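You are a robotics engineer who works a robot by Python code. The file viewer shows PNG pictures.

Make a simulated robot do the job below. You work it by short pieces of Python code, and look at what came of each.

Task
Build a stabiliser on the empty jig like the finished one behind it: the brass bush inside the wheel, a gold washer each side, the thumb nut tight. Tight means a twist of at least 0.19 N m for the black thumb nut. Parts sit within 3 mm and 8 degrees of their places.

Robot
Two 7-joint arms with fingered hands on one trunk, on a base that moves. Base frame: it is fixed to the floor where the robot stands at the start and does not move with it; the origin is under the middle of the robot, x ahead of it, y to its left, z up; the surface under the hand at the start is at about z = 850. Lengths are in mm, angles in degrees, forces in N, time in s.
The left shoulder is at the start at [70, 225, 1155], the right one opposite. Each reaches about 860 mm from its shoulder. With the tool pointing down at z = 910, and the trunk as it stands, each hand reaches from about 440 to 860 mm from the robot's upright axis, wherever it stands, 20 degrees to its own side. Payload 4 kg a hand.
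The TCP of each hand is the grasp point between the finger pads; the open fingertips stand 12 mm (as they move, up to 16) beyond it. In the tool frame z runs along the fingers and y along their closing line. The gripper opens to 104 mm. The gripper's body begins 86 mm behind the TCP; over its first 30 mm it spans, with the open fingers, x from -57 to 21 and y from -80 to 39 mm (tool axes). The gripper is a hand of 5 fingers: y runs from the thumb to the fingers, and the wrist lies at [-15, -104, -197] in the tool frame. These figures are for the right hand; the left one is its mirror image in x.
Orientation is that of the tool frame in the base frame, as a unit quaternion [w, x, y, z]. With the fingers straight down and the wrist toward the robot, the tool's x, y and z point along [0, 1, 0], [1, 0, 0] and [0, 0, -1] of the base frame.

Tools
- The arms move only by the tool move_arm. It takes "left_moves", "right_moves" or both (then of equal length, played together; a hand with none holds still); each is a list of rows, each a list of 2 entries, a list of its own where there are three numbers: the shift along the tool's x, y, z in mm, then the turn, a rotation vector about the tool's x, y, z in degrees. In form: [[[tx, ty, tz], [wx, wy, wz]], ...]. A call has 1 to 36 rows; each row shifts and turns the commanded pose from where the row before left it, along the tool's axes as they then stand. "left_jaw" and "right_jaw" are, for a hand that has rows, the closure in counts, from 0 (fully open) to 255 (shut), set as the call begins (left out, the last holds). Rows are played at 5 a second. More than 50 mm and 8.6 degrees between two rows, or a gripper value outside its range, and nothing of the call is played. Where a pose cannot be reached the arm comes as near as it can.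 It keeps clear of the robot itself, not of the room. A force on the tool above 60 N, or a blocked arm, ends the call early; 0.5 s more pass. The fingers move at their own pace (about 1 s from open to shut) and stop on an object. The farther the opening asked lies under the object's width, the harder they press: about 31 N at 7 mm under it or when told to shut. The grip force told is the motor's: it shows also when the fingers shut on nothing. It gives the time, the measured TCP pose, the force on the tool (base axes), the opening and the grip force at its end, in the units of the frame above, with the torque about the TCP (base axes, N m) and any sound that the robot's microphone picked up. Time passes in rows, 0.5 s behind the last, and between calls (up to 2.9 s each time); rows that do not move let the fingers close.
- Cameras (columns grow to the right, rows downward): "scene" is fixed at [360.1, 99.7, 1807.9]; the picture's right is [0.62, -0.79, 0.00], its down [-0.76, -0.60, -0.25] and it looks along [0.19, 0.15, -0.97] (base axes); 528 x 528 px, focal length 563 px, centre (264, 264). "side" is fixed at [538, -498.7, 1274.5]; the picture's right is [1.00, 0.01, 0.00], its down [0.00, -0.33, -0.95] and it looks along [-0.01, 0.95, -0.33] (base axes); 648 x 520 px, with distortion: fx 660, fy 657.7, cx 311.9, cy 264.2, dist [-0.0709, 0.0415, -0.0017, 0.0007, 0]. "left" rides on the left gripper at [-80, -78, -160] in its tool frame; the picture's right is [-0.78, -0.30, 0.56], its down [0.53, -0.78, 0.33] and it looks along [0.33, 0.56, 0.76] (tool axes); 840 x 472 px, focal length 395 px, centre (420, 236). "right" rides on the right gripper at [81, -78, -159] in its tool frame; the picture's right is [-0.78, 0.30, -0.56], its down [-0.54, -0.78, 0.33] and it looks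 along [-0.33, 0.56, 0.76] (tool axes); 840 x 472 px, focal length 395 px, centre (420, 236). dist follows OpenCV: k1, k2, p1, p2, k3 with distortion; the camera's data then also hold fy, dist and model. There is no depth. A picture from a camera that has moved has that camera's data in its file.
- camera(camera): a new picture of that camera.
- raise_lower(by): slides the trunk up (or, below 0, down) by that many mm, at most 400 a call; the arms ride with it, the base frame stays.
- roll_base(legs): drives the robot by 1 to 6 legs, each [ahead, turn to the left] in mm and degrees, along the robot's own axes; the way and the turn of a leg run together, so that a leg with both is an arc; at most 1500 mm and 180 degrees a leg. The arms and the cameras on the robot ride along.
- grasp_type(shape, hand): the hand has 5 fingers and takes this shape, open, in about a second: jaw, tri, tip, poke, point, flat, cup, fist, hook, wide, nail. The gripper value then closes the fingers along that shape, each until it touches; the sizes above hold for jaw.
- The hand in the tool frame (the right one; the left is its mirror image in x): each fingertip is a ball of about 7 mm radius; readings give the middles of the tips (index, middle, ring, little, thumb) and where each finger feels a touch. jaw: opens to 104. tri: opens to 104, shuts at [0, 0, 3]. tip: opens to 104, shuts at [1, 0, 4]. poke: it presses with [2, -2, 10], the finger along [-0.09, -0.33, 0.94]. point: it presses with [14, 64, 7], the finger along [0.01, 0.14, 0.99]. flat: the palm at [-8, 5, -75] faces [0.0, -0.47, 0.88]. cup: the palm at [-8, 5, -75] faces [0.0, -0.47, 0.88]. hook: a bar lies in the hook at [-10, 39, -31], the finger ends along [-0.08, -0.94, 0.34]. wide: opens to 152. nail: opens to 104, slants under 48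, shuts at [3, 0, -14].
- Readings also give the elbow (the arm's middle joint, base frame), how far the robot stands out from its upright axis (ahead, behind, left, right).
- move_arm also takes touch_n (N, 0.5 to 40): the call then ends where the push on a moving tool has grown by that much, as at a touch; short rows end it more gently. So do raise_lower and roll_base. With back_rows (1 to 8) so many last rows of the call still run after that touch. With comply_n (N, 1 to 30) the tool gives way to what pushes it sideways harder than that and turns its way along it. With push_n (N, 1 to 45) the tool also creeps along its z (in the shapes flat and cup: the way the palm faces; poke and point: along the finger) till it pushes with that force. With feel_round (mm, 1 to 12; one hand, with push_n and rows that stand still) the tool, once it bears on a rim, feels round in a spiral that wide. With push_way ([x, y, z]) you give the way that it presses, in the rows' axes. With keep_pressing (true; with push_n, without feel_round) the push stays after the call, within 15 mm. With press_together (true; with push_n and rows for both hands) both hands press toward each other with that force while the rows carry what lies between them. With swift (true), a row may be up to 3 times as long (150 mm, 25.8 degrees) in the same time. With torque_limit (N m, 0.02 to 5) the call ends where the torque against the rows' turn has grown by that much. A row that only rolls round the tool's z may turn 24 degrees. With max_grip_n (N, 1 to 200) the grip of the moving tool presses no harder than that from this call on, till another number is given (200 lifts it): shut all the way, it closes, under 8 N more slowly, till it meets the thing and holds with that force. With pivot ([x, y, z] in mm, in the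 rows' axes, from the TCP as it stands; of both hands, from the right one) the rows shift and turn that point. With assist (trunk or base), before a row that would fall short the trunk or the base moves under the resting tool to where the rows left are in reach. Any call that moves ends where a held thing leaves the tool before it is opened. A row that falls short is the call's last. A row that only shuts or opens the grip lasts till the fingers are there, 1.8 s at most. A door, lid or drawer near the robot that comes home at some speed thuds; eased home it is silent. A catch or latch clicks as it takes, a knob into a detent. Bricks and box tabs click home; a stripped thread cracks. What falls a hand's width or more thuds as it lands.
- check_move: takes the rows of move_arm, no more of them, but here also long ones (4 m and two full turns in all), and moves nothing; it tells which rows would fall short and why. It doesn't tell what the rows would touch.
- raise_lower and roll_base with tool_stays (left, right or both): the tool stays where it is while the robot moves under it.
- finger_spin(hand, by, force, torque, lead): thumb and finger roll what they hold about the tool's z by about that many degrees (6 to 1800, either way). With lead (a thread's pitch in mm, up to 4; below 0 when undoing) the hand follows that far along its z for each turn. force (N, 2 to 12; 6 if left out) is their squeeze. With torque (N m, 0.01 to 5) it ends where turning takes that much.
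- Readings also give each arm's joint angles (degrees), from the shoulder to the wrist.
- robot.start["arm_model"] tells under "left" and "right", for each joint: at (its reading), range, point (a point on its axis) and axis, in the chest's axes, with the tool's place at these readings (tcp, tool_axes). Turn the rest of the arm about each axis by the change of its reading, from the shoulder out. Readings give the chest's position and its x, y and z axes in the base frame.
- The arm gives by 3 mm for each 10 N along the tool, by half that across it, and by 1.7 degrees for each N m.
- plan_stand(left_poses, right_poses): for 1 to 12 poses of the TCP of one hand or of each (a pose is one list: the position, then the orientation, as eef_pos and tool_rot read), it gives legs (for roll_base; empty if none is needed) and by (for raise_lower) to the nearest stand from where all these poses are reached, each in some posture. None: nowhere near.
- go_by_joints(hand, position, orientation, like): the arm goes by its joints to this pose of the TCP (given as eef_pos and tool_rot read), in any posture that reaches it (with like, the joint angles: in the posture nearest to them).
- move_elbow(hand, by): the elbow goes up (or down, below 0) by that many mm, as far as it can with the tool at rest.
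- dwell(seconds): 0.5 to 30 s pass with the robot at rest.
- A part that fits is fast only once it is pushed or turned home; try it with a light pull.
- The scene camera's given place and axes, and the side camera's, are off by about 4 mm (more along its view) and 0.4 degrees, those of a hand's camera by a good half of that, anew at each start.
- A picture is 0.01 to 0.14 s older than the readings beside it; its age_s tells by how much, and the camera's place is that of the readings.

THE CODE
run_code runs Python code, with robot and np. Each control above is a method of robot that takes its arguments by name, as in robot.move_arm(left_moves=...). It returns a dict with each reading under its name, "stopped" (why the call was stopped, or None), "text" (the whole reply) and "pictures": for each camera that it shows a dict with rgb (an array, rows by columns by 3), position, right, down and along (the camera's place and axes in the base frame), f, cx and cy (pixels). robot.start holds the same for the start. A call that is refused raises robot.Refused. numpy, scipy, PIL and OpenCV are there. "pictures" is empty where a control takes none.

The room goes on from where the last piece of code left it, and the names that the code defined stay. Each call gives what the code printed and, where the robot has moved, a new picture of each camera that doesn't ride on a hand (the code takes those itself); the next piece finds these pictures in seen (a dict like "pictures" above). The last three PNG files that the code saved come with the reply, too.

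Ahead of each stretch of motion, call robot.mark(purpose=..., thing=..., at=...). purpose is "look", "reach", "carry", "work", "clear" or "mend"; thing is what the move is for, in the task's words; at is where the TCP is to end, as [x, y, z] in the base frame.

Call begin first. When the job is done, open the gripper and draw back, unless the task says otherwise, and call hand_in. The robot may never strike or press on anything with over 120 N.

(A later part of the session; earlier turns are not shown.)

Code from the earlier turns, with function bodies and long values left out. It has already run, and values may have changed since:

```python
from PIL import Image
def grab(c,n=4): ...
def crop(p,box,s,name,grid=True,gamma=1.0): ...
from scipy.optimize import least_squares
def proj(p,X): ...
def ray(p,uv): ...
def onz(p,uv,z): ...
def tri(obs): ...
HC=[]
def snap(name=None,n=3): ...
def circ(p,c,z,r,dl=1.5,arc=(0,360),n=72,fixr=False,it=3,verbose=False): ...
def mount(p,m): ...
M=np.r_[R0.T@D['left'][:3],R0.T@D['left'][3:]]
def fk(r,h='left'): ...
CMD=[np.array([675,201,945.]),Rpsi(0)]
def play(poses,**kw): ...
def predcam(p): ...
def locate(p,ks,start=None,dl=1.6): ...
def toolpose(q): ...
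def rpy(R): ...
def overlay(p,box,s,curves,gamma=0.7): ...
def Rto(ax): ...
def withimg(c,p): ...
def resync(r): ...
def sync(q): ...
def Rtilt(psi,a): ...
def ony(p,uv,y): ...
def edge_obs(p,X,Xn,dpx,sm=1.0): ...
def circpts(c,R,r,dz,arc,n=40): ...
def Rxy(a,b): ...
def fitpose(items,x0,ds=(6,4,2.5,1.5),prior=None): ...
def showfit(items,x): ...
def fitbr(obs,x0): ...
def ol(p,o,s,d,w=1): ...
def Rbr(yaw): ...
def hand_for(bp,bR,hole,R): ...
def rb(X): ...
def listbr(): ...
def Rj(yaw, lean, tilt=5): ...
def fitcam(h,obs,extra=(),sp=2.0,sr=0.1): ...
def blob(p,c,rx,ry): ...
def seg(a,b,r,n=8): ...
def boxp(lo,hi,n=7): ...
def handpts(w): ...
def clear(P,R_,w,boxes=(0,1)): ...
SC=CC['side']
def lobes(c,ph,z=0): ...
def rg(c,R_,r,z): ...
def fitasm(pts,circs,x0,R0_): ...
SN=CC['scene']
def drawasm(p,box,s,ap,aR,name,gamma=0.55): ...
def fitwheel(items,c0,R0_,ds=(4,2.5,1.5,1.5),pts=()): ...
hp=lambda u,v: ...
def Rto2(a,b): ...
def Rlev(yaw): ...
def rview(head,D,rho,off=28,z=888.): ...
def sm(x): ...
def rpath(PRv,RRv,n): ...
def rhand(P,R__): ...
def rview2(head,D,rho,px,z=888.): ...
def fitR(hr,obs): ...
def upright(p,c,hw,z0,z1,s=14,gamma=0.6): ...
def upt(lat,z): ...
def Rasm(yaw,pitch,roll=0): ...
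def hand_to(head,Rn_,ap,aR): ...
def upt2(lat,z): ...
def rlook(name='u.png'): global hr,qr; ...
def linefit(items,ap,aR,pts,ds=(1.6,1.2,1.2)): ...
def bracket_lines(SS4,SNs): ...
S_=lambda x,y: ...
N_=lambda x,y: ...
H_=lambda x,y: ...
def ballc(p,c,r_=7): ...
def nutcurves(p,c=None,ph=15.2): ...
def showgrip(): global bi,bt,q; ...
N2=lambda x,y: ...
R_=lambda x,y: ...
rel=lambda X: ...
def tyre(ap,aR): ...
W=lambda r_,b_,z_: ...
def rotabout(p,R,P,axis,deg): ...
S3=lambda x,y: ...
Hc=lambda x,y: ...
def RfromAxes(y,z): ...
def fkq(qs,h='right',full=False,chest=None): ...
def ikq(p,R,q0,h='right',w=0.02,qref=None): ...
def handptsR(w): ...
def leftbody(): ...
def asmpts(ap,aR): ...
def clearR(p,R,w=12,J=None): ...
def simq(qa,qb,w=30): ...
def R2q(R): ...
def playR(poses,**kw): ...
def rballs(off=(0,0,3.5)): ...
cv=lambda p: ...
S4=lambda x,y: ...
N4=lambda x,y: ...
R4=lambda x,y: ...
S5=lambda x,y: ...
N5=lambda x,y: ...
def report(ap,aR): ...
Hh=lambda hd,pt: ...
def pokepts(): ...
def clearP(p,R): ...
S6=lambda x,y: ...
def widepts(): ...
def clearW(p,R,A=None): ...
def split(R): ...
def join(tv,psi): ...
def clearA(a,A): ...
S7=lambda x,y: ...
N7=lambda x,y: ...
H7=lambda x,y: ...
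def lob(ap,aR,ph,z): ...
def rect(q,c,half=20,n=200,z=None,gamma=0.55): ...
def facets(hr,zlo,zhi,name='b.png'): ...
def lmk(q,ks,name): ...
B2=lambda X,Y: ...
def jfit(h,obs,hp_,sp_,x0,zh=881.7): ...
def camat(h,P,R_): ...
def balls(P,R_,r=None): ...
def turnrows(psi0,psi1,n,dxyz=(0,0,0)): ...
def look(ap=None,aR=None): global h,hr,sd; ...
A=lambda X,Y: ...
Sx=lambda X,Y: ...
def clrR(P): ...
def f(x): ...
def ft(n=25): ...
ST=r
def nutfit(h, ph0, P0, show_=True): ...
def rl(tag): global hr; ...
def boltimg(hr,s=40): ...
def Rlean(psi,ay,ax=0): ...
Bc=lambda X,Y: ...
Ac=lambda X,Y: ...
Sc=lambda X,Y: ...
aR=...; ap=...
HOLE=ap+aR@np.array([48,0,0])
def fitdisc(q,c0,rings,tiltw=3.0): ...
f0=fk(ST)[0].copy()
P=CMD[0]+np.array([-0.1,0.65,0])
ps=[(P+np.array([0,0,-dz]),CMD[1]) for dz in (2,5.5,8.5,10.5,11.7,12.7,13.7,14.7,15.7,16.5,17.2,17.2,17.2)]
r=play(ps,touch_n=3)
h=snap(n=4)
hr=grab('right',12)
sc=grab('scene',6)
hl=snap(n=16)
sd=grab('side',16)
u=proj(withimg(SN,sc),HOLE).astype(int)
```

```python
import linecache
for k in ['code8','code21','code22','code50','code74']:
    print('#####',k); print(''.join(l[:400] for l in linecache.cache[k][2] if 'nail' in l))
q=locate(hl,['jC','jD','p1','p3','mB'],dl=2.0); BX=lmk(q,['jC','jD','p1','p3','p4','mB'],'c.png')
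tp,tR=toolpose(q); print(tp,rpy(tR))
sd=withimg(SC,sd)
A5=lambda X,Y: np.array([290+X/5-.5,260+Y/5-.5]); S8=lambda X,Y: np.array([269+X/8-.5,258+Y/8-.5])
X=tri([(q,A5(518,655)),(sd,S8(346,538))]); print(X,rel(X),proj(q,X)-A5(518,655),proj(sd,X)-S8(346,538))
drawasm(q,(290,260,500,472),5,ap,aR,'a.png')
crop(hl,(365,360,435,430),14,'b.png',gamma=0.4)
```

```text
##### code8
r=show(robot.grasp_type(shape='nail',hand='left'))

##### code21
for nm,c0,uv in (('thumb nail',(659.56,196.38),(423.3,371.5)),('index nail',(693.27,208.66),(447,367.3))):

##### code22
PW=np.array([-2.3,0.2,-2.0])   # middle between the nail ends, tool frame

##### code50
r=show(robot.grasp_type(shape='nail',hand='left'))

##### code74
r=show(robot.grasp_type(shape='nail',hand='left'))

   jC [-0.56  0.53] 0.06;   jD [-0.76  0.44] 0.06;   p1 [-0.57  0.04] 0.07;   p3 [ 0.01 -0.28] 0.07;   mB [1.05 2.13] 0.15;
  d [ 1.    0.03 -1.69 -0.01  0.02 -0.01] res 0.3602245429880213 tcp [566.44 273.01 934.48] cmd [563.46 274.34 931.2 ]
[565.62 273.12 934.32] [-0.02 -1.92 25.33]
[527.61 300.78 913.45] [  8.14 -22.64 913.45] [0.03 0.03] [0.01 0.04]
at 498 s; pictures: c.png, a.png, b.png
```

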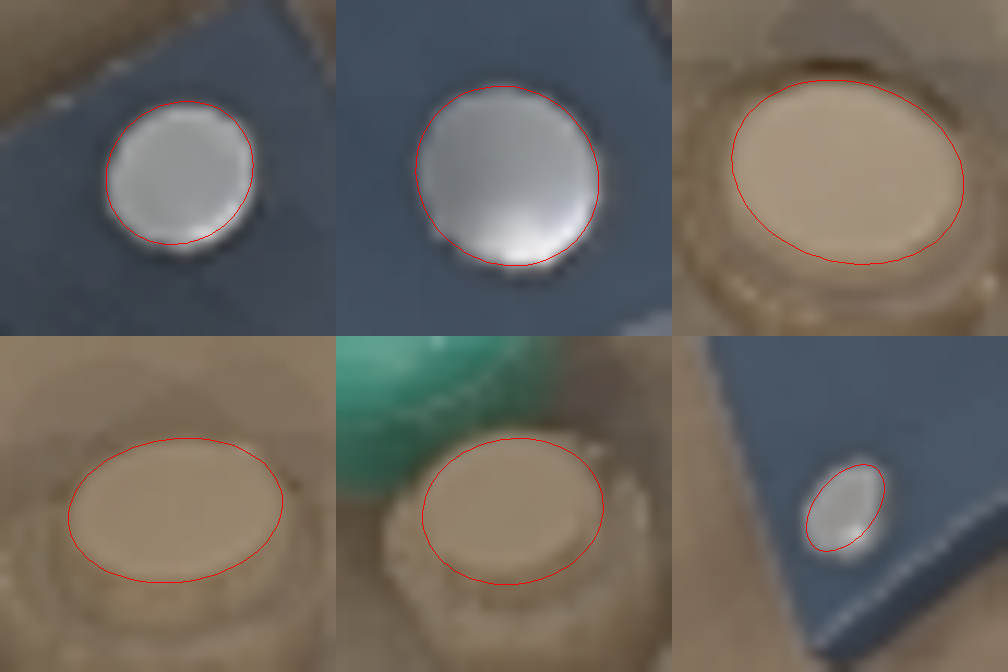

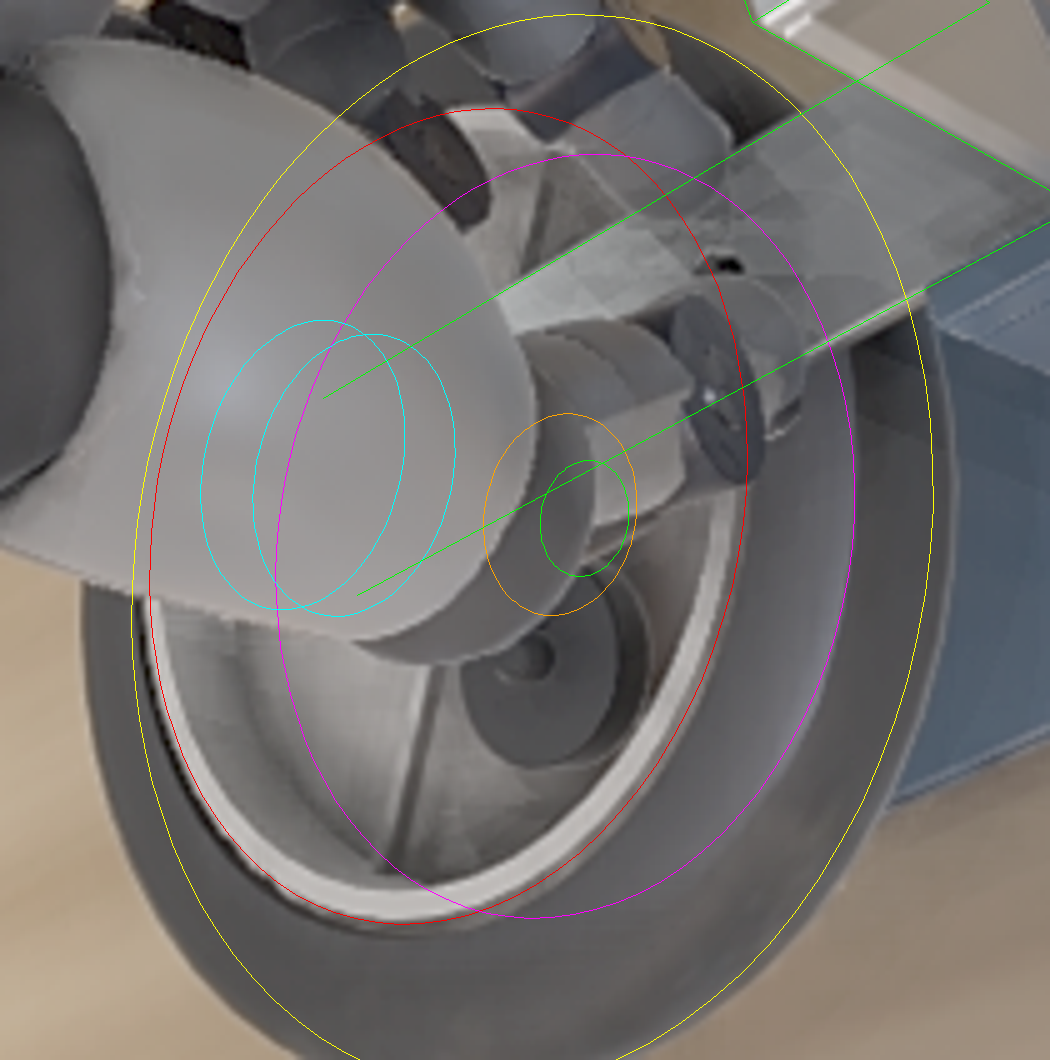

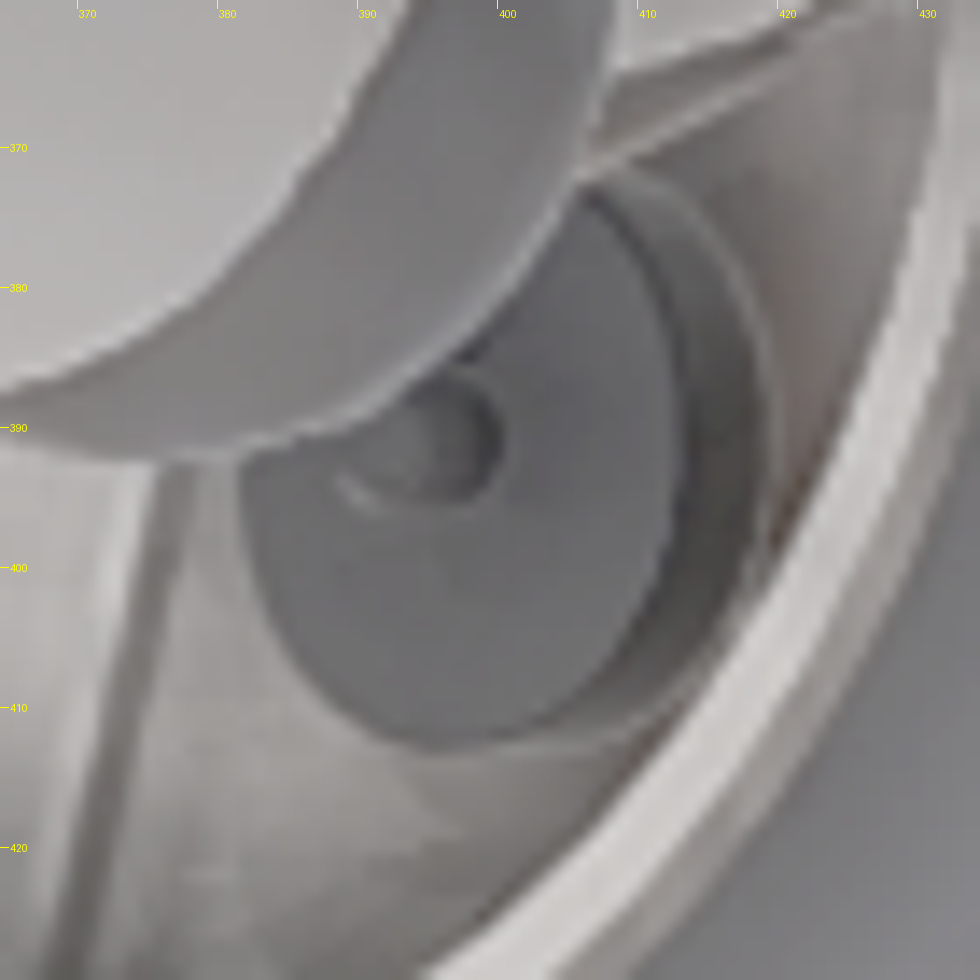

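```python
B14=lambda X,Y: np.array([365+X/14-.5,360+Y/14-.5])
topc=[B14(*p_) for p_ in [(590,205),(640,260),(672,340),(684,440),(675,530),(645,620),(595,685),(530,730),(440,752),(370,735),(305,680),(260,590),(240,490)]]
botc=[B14(*p_) for p_ in [(690,222),(735,300),(758,390),(762,480),(745,580),(690,680)]]
pinb=[B14(*p_) for p_ in [(475,378),(502,430),(492,475),(455,504)]]
pint=[B14(*p_) for p_ in [(345,490),(375,512),(420,490),(435,440)]]
rc,rR=fitdisc(q,np.array([528.5,301,909.3]),[(10.6,0,topc),(10.6,-5.5,botc),(2.7,0,pinb),(2.7,4.4,pint)],tiltw=8)
print(rel(rc))
overlay(q,(365,360,435,430),14,[(rg(rc,rR,10.6,0),'cyan'),(rg(rc,rR,10.6,-5.5),'blue'),(rg(rc,rR,2.7,0),'red'),(rg(rc,rR,2.7,4.4),'yellow')],gamma=0.4).save('a.png')
overlay(sd,(290,305,335,345),22,[(rg(rc,rR,10.6,0),'cyan'),(rg(rc,rR,2.7,4.4),'yellow')],gamma=0.5).save('b.png')
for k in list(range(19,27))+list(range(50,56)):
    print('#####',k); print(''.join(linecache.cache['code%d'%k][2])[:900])
```

```text
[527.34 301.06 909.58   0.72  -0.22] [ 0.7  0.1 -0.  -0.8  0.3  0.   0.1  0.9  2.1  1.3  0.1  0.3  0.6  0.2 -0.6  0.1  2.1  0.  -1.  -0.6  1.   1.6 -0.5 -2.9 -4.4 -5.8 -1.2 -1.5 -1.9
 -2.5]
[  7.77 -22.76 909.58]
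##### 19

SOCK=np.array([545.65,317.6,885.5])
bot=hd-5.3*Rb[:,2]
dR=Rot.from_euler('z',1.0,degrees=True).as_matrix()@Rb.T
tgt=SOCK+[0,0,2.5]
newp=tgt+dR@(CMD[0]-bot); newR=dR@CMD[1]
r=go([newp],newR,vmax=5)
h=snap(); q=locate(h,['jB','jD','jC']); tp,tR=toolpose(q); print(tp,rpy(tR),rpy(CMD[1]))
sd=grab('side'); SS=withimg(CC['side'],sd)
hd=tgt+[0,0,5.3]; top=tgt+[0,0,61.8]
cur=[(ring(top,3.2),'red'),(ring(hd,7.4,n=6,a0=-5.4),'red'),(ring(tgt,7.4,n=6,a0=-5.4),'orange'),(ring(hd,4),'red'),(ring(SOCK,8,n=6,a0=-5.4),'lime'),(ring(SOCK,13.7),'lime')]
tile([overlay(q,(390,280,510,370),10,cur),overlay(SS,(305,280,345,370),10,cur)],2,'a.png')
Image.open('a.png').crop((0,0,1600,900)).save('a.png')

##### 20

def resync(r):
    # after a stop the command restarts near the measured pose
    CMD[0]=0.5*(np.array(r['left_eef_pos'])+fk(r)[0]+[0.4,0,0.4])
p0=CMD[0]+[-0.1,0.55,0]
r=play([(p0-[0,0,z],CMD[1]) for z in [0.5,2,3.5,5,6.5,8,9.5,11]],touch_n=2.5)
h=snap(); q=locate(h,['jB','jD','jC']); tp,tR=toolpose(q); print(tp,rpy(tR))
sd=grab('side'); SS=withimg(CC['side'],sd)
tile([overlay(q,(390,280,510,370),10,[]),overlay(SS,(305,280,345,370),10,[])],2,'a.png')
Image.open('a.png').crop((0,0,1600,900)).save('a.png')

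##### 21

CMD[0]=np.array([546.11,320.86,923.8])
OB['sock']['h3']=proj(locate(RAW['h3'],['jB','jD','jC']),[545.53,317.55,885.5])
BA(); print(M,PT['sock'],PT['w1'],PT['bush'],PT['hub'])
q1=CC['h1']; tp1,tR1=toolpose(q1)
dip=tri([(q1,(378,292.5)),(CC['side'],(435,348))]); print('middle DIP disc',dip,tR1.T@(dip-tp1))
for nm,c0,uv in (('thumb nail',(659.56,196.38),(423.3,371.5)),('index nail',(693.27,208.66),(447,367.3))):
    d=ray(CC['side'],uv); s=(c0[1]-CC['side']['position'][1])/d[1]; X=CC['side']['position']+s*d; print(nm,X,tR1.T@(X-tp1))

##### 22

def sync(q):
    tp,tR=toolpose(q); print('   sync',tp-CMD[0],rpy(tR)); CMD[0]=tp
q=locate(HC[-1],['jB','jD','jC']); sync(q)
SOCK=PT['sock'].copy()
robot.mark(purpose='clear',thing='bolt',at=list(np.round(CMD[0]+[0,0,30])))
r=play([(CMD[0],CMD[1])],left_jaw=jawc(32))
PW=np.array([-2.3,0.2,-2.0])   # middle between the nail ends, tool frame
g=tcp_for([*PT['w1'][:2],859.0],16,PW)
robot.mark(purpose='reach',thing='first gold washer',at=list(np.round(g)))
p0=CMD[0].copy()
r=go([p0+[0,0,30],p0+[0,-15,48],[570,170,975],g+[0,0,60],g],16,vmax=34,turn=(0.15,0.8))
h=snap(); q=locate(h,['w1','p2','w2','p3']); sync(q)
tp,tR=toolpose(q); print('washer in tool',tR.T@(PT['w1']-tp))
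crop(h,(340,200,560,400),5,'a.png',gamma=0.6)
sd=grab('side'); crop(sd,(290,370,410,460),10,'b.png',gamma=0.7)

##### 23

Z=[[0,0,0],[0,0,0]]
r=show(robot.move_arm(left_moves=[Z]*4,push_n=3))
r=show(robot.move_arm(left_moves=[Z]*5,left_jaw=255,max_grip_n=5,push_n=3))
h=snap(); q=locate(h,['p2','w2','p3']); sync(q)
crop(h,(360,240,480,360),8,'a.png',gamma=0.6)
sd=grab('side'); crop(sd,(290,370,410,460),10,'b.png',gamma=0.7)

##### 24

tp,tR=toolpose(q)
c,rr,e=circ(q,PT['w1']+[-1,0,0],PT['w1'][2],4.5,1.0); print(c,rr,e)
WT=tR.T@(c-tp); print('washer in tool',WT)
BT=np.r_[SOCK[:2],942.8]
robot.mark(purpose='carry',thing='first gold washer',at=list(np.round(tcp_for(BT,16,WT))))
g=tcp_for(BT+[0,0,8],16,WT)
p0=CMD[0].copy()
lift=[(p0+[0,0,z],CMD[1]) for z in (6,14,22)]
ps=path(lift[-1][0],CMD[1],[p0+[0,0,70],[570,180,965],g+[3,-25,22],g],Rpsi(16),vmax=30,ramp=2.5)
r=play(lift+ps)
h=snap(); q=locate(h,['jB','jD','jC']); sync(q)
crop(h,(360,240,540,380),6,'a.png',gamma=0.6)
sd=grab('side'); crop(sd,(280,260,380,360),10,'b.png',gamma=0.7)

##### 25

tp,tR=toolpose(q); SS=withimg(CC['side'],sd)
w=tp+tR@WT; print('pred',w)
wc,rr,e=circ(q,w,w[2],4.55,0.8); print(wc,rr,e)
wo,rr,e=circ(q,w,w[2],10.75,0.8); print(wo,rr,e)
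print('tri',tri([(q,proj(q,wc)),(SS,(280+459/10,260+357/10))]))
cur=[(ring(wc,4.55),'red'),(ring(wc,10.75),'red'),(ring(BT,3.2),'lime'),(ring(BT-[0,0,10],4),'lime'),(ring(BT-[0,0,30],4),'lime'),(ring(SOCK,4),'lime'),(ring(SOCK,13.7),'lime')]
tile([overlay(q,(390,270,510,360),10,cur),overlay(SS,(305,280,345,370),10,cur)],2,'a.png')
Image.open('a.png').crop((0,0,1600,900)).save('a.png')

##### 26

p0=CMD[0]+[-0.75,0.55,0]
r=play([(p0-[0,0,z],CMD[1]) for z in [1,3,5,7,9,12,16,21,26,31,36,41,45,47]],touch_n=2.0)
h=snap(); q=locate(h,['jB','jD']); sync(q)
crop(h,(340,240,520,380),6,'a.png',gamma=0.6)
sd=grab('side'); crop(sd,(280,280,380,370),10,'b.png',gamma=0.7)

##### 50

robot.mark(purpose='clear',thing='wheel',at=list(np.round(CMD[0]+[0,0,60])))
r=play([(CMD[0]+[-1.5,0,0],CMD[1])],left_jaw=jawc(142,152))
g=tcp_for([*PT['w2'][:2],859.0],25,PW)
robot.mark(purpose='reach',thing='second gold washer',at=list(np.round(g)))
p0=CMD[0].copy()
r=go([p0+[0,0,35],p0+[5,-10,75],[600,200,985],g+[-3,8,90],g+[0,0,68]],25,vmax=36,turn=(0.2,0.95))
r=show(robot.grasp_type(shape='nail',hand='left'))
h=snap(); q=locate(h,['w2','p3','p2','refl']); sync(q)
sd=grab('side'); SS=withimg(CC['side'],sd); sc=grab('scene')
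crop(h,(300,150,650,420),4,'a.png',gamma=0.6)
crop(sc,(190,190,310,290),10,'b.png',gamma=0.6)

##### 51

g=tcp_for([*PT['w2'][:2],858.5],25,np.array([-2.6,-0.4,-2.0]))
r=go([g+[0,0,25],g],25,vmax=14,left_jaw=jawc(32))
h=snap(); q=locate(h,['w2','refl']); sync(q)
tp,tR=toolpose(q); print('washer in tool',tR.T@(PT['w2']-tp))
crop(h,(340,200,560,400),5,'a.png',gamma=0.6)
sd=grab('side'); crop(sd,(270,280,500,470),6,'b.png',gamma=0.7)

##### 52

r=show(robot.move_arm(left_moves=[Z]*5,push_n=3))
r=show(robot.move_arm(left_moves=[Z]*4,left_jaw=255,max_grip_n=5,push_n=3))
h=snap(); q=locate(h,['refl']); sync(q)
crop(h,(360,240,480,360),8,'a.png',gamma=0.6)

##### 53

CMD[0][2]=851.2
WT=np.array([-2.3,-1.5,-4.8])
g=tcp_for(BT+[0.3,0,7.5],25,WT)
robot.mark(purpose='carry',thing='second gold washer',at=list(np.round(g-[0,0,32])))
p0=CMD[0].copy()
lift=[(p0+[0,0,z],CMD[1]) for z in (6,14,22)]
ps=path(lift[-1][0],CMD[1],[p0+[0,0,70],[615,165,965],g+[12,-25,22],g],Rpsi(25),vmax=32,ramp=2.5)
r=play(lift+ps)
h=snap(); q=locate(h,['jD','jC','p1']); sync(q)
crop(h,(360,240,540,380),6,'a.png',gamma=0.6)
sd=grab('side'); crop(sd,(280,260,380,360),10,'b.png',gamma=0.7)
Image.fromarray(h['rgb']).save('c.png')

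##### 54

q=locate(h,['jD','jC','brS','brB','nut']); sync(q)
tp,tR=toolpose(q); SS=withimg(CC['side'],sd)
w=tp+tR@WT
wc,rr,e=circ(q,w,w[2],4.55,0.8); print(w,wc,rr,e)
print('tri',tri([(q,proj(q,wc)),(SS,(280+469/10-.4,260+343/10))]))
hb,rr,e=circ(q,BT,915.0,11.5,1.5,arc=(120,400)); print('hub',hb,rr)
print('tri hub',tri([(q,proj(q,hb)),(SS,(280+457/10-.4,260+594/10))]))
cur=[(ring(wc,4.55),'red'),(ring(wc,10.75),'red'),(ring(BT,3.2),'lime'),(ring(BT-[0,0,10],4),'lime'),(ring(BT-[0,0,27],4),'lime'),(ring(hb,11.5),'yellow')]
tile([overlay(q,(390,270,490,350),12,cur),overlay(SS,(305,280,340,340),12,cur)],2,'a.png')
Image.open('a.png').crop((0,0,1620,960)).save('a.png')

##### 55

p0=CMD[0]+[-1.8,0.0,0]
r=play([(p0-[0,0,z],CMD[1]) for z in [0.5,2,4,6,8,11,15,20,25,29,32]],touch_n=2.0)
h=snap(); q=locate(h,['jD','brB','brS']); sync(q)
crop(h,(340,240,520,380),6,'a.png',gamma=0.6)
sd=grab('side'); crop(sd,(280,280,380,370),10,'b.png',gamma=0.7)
at 498 s; pictures: a.png, b.png
```

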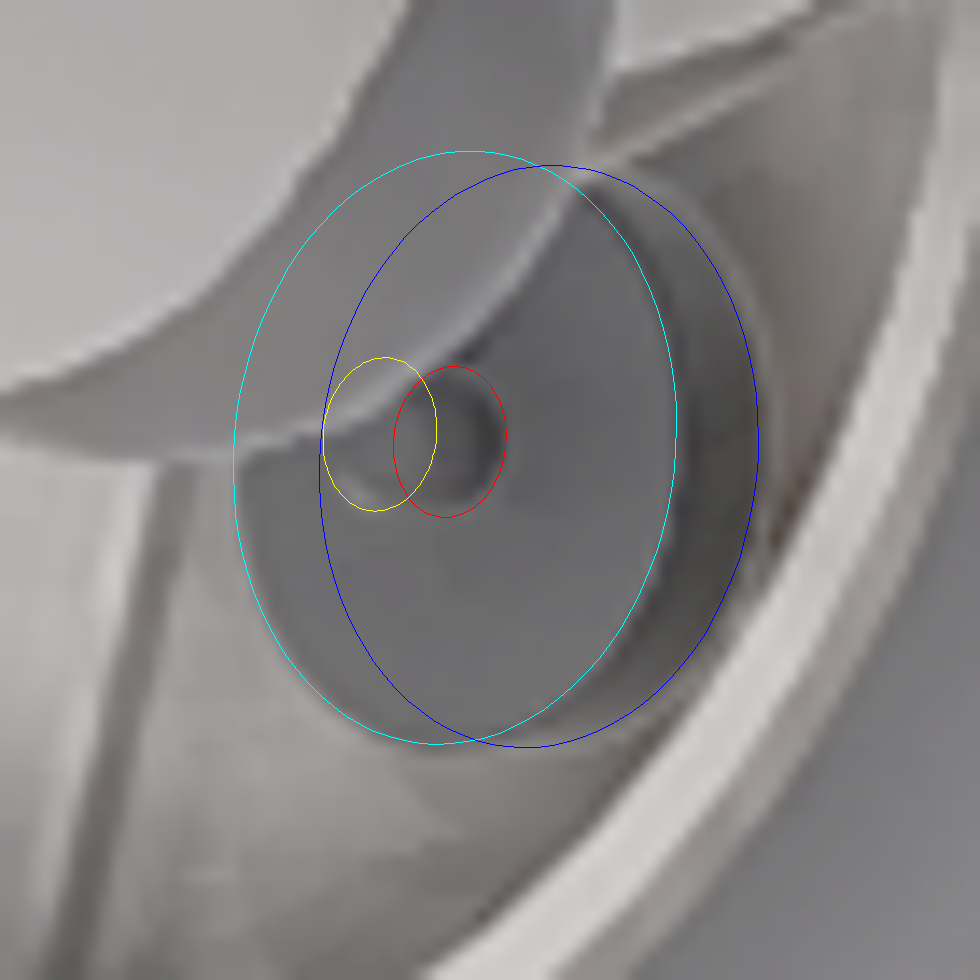

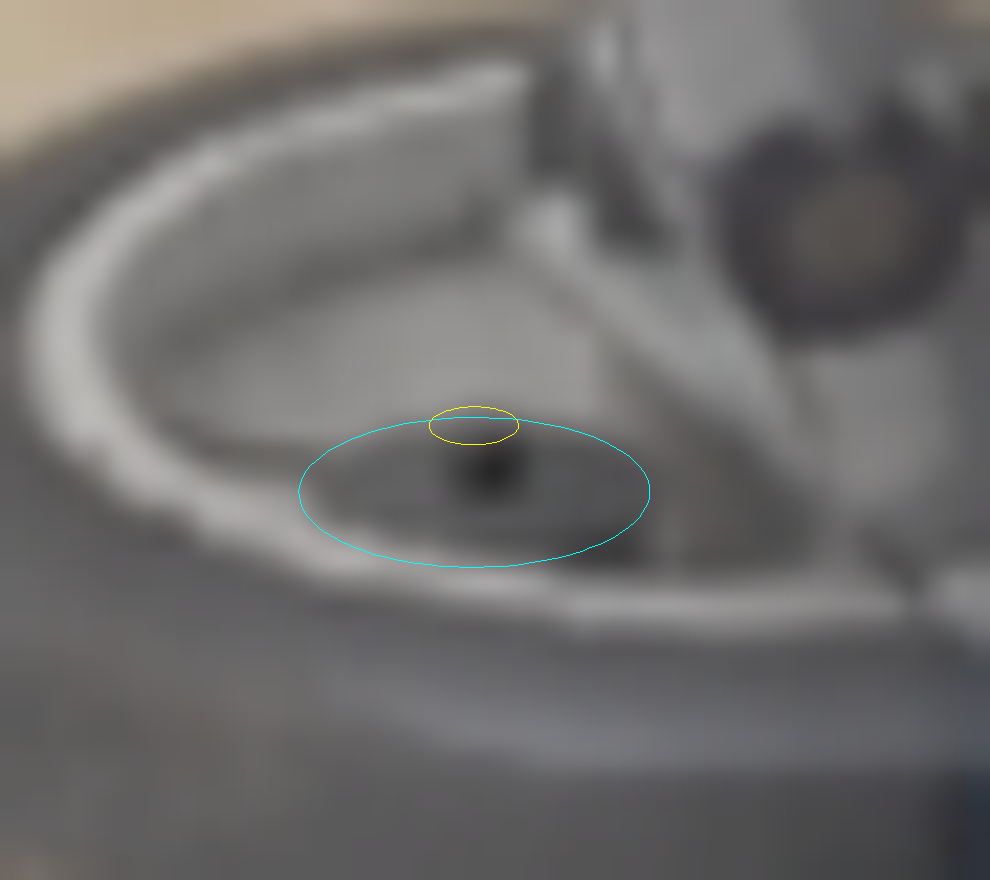

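```python
idx=[i for i,h_ in enumerate(HC) if h_['tcp'][2]<865]
print([(i,np.round(HC[i]['tcp'])) for i in idx])
ims=[crop(HC[i],(370,250,490,370),5,'t.png',gamma=0.45) for i in idx[:6]]
S=Image.new('RGB',(1800,1200))
for i,im in enumerate(ims): S.paste(im,((i%3)*600,(i//3)*600))
S.save('a.png')
crop(hl,(395,275,470,360),12,'b.png',gamma=0.45)
overlay(q,(395,275,470,360),12,[(rg(HOLE,aR,3.2,0),'red')]+[(ballc(q,b_),'yellow') for b_ in balls(tp,tR)],gamma=0.45).save('b.png')
print(robot.start['arm_model']['right'])
```

```text
[(6, array([572., 135., 856.])), (7, array([572., 137., 851.])), (26, array([644., 108., 857.])), (27, array([643., 109., 851.])), (40, array([784., 238., 851.])), (41, array([784., 238., 851.])), (42, array([784., 239., 848.])), (43, array([785., 238., 845.])), (44, array([785., 238., 845.])), (45, array([785., 238., 844.]))]
{'at': [106.14, 12.02, -74.39, 78.28, -112.31, 96.06, -117.75], 'range': [[-66.0, 170.0], [-23.0, 147.0], [-147.0, 147.0], [2.0, 144.0], [-164.0, 164.0], [-115.0, 115.0], [-172.0, 172.0]], 'point': [[69.8, -155.2, 0.0], [69.8, -225.2, 0.0], [162.8, -245.8, 27.0], [382.2, -275.1, 96.1], [430.5, -195.7, 136.2], [495.0, -10.2, 212.7], [528.1, -10.2, 168.8]], 'axis': [[0.0, -1.0, -0.0002], [0.2782, 0.0002, -0.9605], [0.9395, -0.2083, 0.272], [-0.3217, -0.2633, 0.9095], [0.3061, 0.88, 0.363], [-0.7068, 0.4656, -0.5326], [0.6019, 0.0002, -0.7986]], 'slides': [False, False, False, False, False, False, False], 'tcp': [599.5, 4.9, 15.5], 'tool_axes': [[-0.0001, 1.0, 0.0002], [1.0, 0.0001, 0.0001], [0.0001, 0.0002, -1.0]]}
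at 498 s; pictures: t.png, a.png, b.png
```

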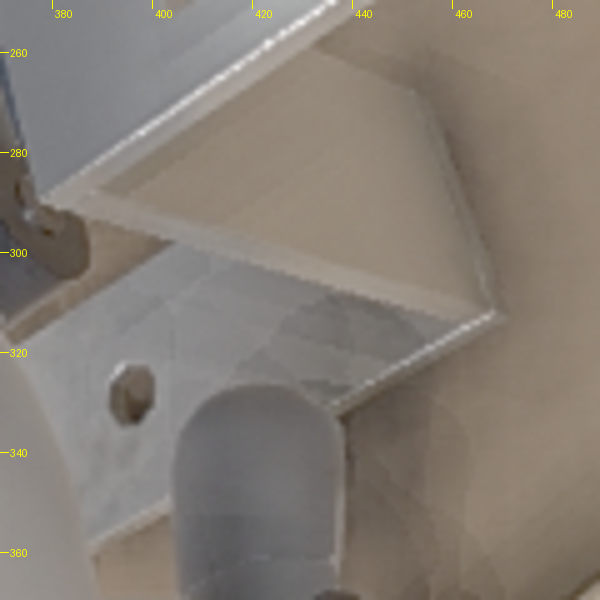

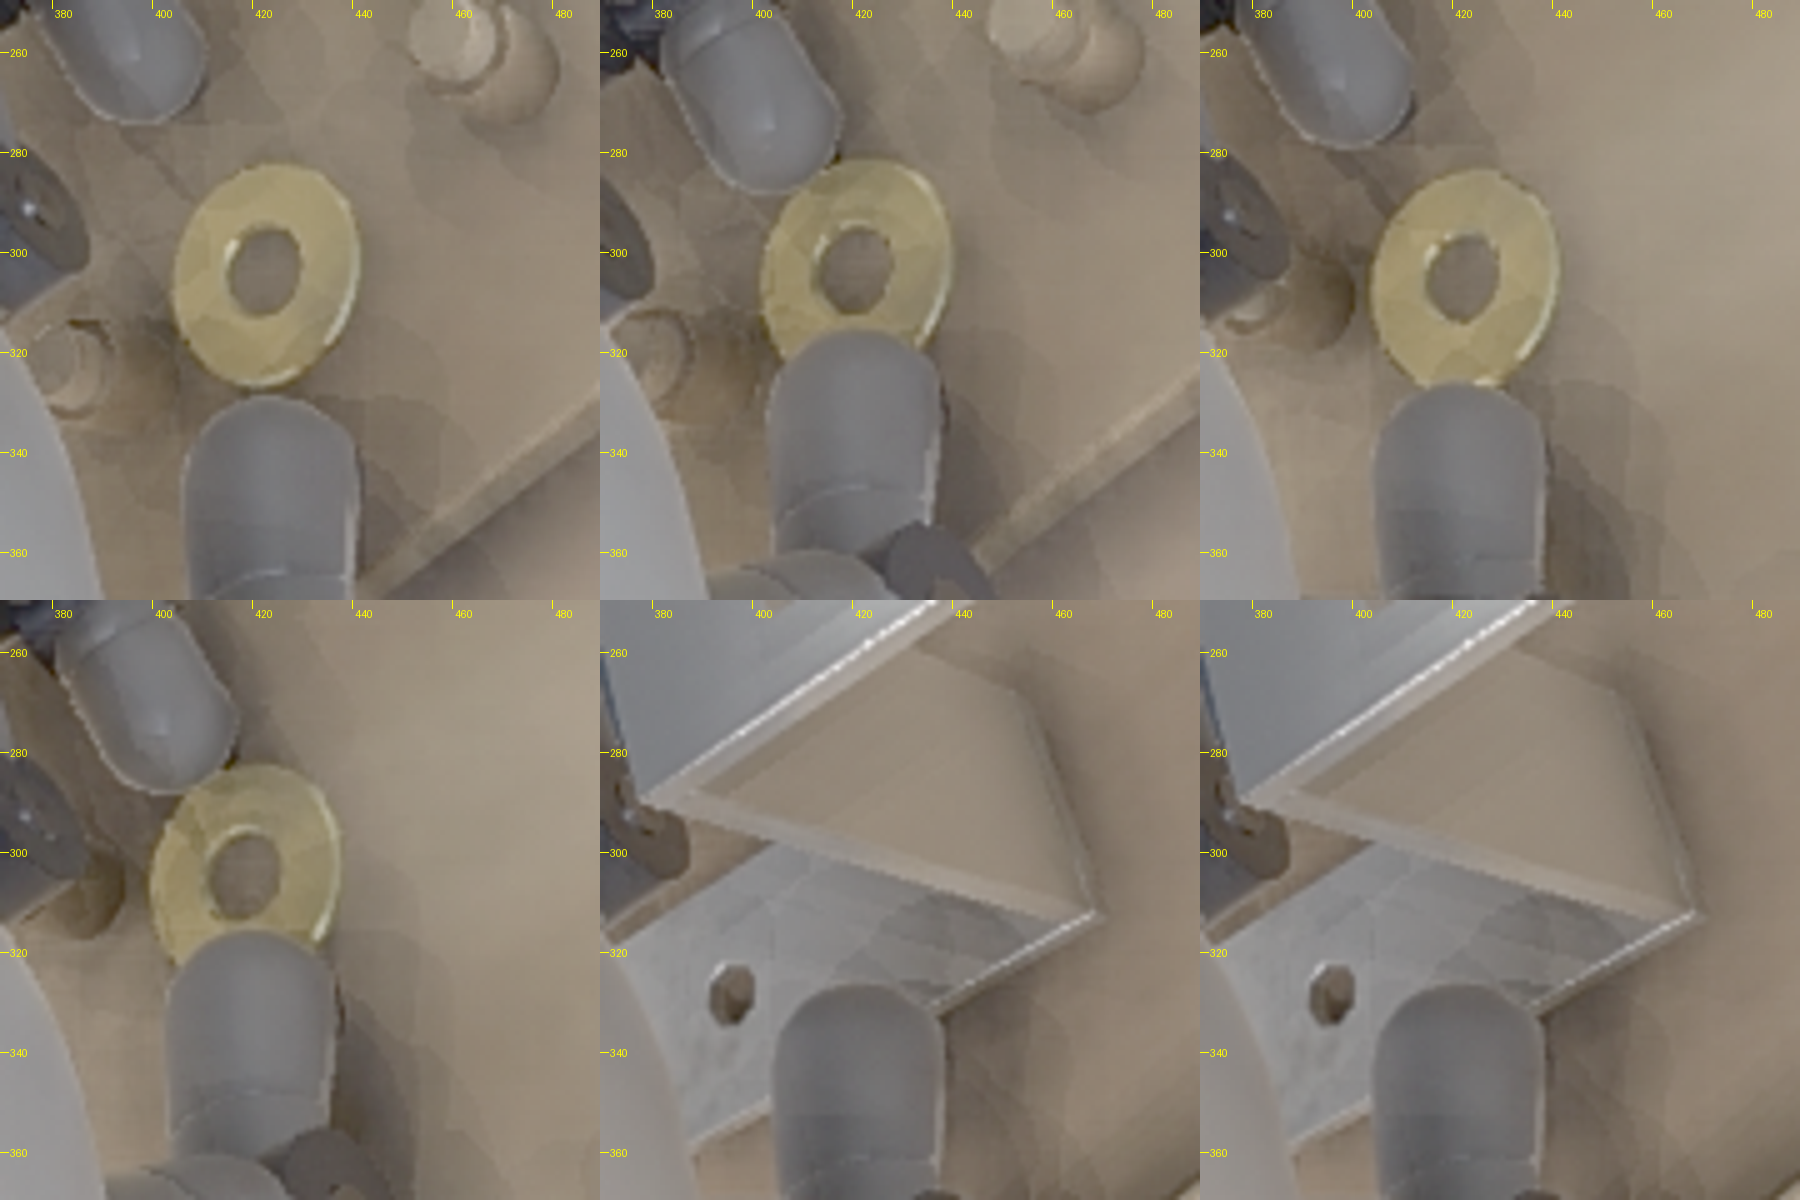

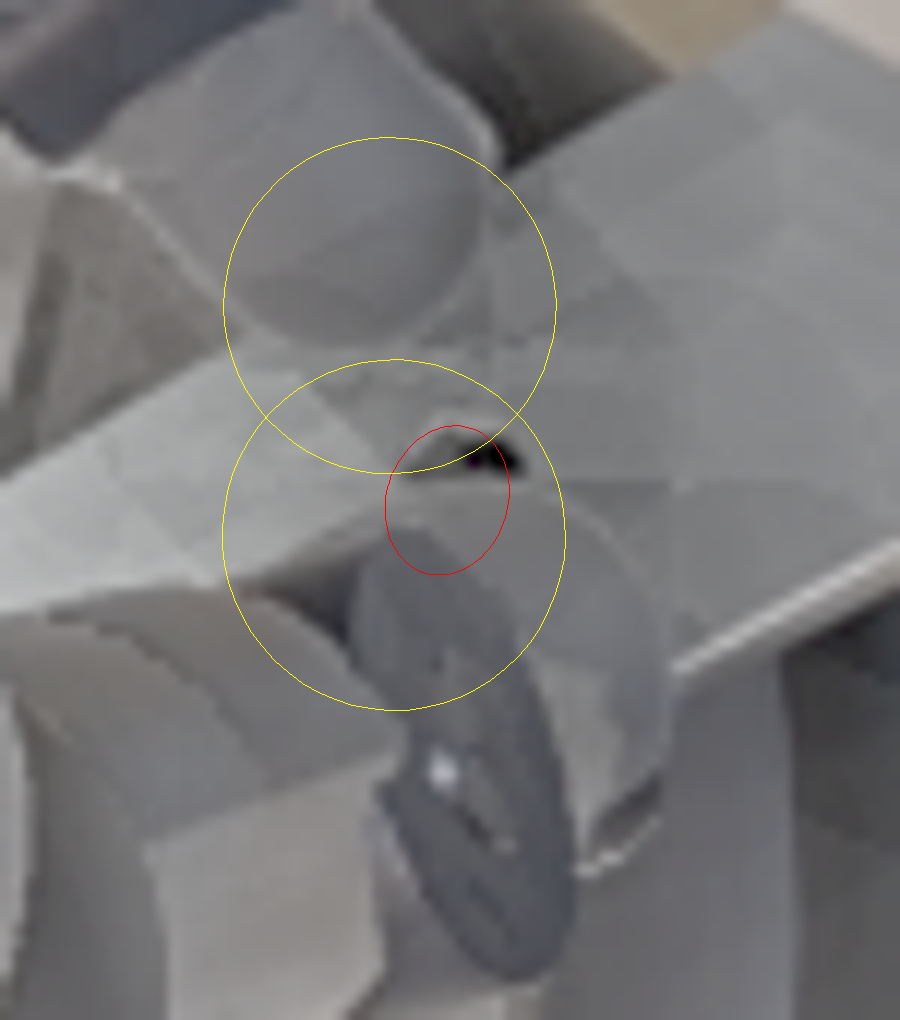

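```python
def fitball(qq,uvs,c0,r_=7.0,zfix=None):
    def f(x):
        c=np.array(x[:3]); out=[]
        for uv in uvs:
            d=ray(qq,uv); v=c-qq['position']; out.append(np.linalg.norm(v-d*(v@d))-x[3])
        out.append((x[2]-(zfix if zfix is not None else c0[2]))*3); out.append((x[3]-r_)*0.3)
        return np.array(out)
    s=least_squares(f,np.r_[c0,r_]); return s.x,np.abs(s.fun).max()
h7=HC[7]; q7=mount(h7,M); c,rr,e=circ(q7,[572.6,134.6,856.5],856.5,4.5,1.5); print(c,rr,e); tp7,tR7=toolpose(q7); print(tp7,tR7.T@(c-tp7))
T=lambda X,Y: np.array([370+(X-600)/5-.5,250+Y/5-.5])
ind=[T(*p_) for p_ in [(700,150),(725,183),(765,193),(805,185),(835,160),(842,120),(825,85)]]
thu=[T(*p_) for p_ in [(770,410),(780,365),(815,337),(860,329),(905,340),(935,372),(942,410)]]
for zc in (862,863.5):
  for nm,uvs,c0 in (('index',ind,c+tR7@[0,17,-6]),('thumb',thu,c+tR7@[0,-17,-6])):
    x,e=fitball(q7,uvs,c0,zfix=zc); print(nm,tR7.T@(x[:3]-c),tR7.T@(x[:3]-tp7),x[3],e)
crop(h7,(385,255,455,345),12,'a.png',gamma=0.5)
T2=lambda X,Y: np.array([395+X/12-.5,275+Y/12-.5])
for nm,uvs,c0 in (('index',[T2(*p_) for p_ in [(250,318),(310,343),(390,335),(455,290),(495,220),(495,150)]],W(48,13,927)),('thumb',[T2(*p_) for p_ in [(400,490),(480,478),(560,500),(630,560),(668,640),(670,730)]],W(48,-13,927))):
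    x,e=fitball(q,uvs,c0); print(nm,rel(x[:3]),tR.T@(x[:3]-tp),x[3],e)
```

```text
[572.97 134.01 856.5 ] 4.339664926995908 0.06437549330109027
[572.68 137.54 852.78] [-3.46 -0.68 -3.73]
index [ 1.31 16.14 -5.46] [-2.15 15.45 -9.19] 7.030874545089101 0.34629243683972977
thumb [  2.   -14.83  -5.53] [ -1.46 -15.51  -9.25] 7.818573626971593 0.29516595054117634
index [ 0.5  15.17 -6.97] [ -2.97  14.49 -10.69] 6.96208338637086 0.3428141356433043
thumb [  1.18 -15.49  -7.03] [ -2.28 -16.17 -10.76] 7.742617972064562 0.291185320504888
index [ 49.96  12.68 927.  ] [-1.   11.99  7.73] 7.0103235494191045 0.06226388516875847
thumb [ 49.02 -10.7  927.  ] [  0.23 -11.36   6.94] 8.051986495485629 0.31559594864568863
at 498 s; pictures: a.png
```

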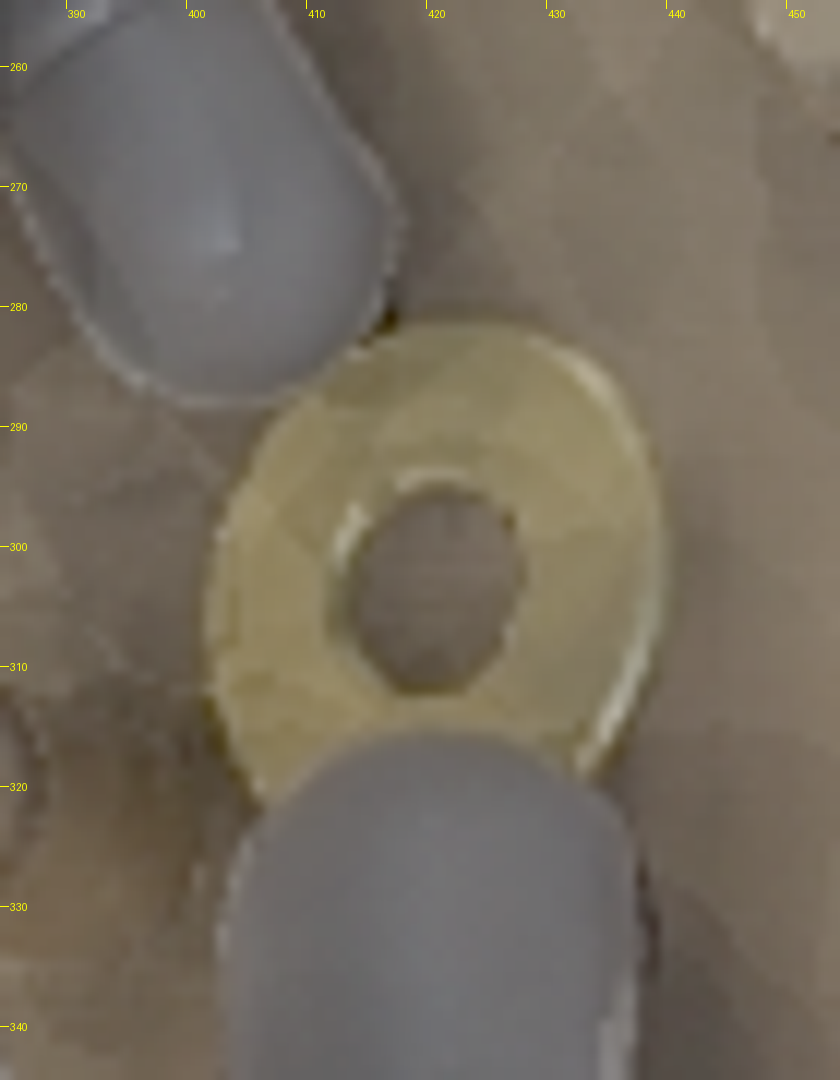

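```python
for nm,uvs in (('rib1 top',[B14(135,470),B14(60,940)]),('rib2 top',[B14(600,175),B14(800,70)])):
    for z_ in (905.6,907.5): print(nm,z_,[np.round(rel(onz(q,uv,z_))[:2],1) for uv in uvs])
for uv in [A5(712,540),A5(690,650),A5(600,785),A5(410,888),A5(250,820),A5(160,620)]: X=rel(onz(q,uv,912.4)); print(np.round(X[:2],1),round(np.hypot(*X[:2]),1),end='; ')
print()
RF0=np.array([527.5,301.0,909.5])
PWn=np.array([-2.5,-0.5,-3.2])
RLp=Rlean(-64,15); PLp=RF0+[0,0,-2.3]-RLp@PWn; print(PLp)
qL0=np.array(ST['left_joint angles']); qR0=np.array(ST['right_joint angles'])
qLp,e=ikq(PLp,RLp,qL0,'left'); print(qLp,e,robot.start['arm_model']['left']['range'])
PWr=PWn*[-1,1,1]
for psi in (30,45,60,70):
  for ay in (0,10):
    Rr_=Rlean(psi,-ay); Pr_=HOLE+[0,0,3]-Rr_@PWr
    x,e=ikq(Pr_,Rr_,np.array(robot.start['arm_model']['right']['at']),'right'); print(psi,ay,np.round(x),round(e,2),'up',np.round(-Rr_[:,2],2))
sc=withimg(SN,sc); Image.fromarray(sc['rgb']).resize((1056,1056),Image.BICUBIC).save('a.png')
Image.fromarray(sd['rgb']).resize((1296,1040),Image.BICUBIC).save('b.png')
```

```text
rib1 top 905.6 [array([-10.6, -16.2]), array([-18.8, -31.6])]
rib1 top 907.5 [array([ -9.1, -16.9]), array([-17.2, -32.2])]
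rib2 top 905.6 [array([ 14.6, -14.4]), array([ 24.7, -14.4])]
rib2 top 907.5 [array([ 15.8, -15.1]), array([ 25.8, -15.1])]
[ 34.1 -20.9] 40.0; [ 28.  -29.9] 41.0; [ 13.7 -37.9] 40.3; [-12.6 -39. ] 41.0; [-33.4 -24.9] 41.7; [-43.3   1.9] 43.3; 
[530.63 301.97 904.76]
[ 88.91  72.48 -99.5  106.28  97.18 -41.46 -40.35] 0.04083443340926943 [[-66.0, 170.0], [-23.0, 147.0], [-147.0, 147.0], [2.0, 144.0], [-164.0, 164.0], [-115.0, 115.0], [-172.0, 172.0]]
30 0 [  83.  -22.  -89.   49. -124.   62. -131.] 0.01 up [-0. -0.  1.]
30 10 [  83.  -23.  -90.   52. -131.   67. -131.] 7.29 up [-0.09  0.15  0.98]
45 0 [  82.  -20.  -85.   49. -117.   57. -152.] 0.01 up [-0. -0.  1.]
45 10 [  84.  -23.  -90.   49. -123.   60. -148.] 0.33 up [-0.12  0.12  0.98]
60 0 [  89.  -19.  -98.   46.  -91.   46. -172.] 2.16 up [-0. -0.  1.]
60 10 [  83.  -20.  -87.   49. -116.   55. -169.] 0.01 up [-0.15  0.09  0.98]
70 0 [  91.  -16. -102.   53.  -90.   41. -172.] 17.35 up [-0. -0.  1.]
70 10 [  95.  -19. -109.   53.  -90.   39. -172.] 7.79 up [-0.16  0.06  0.98]
at 498 s; pictures: a.png, b.png
```

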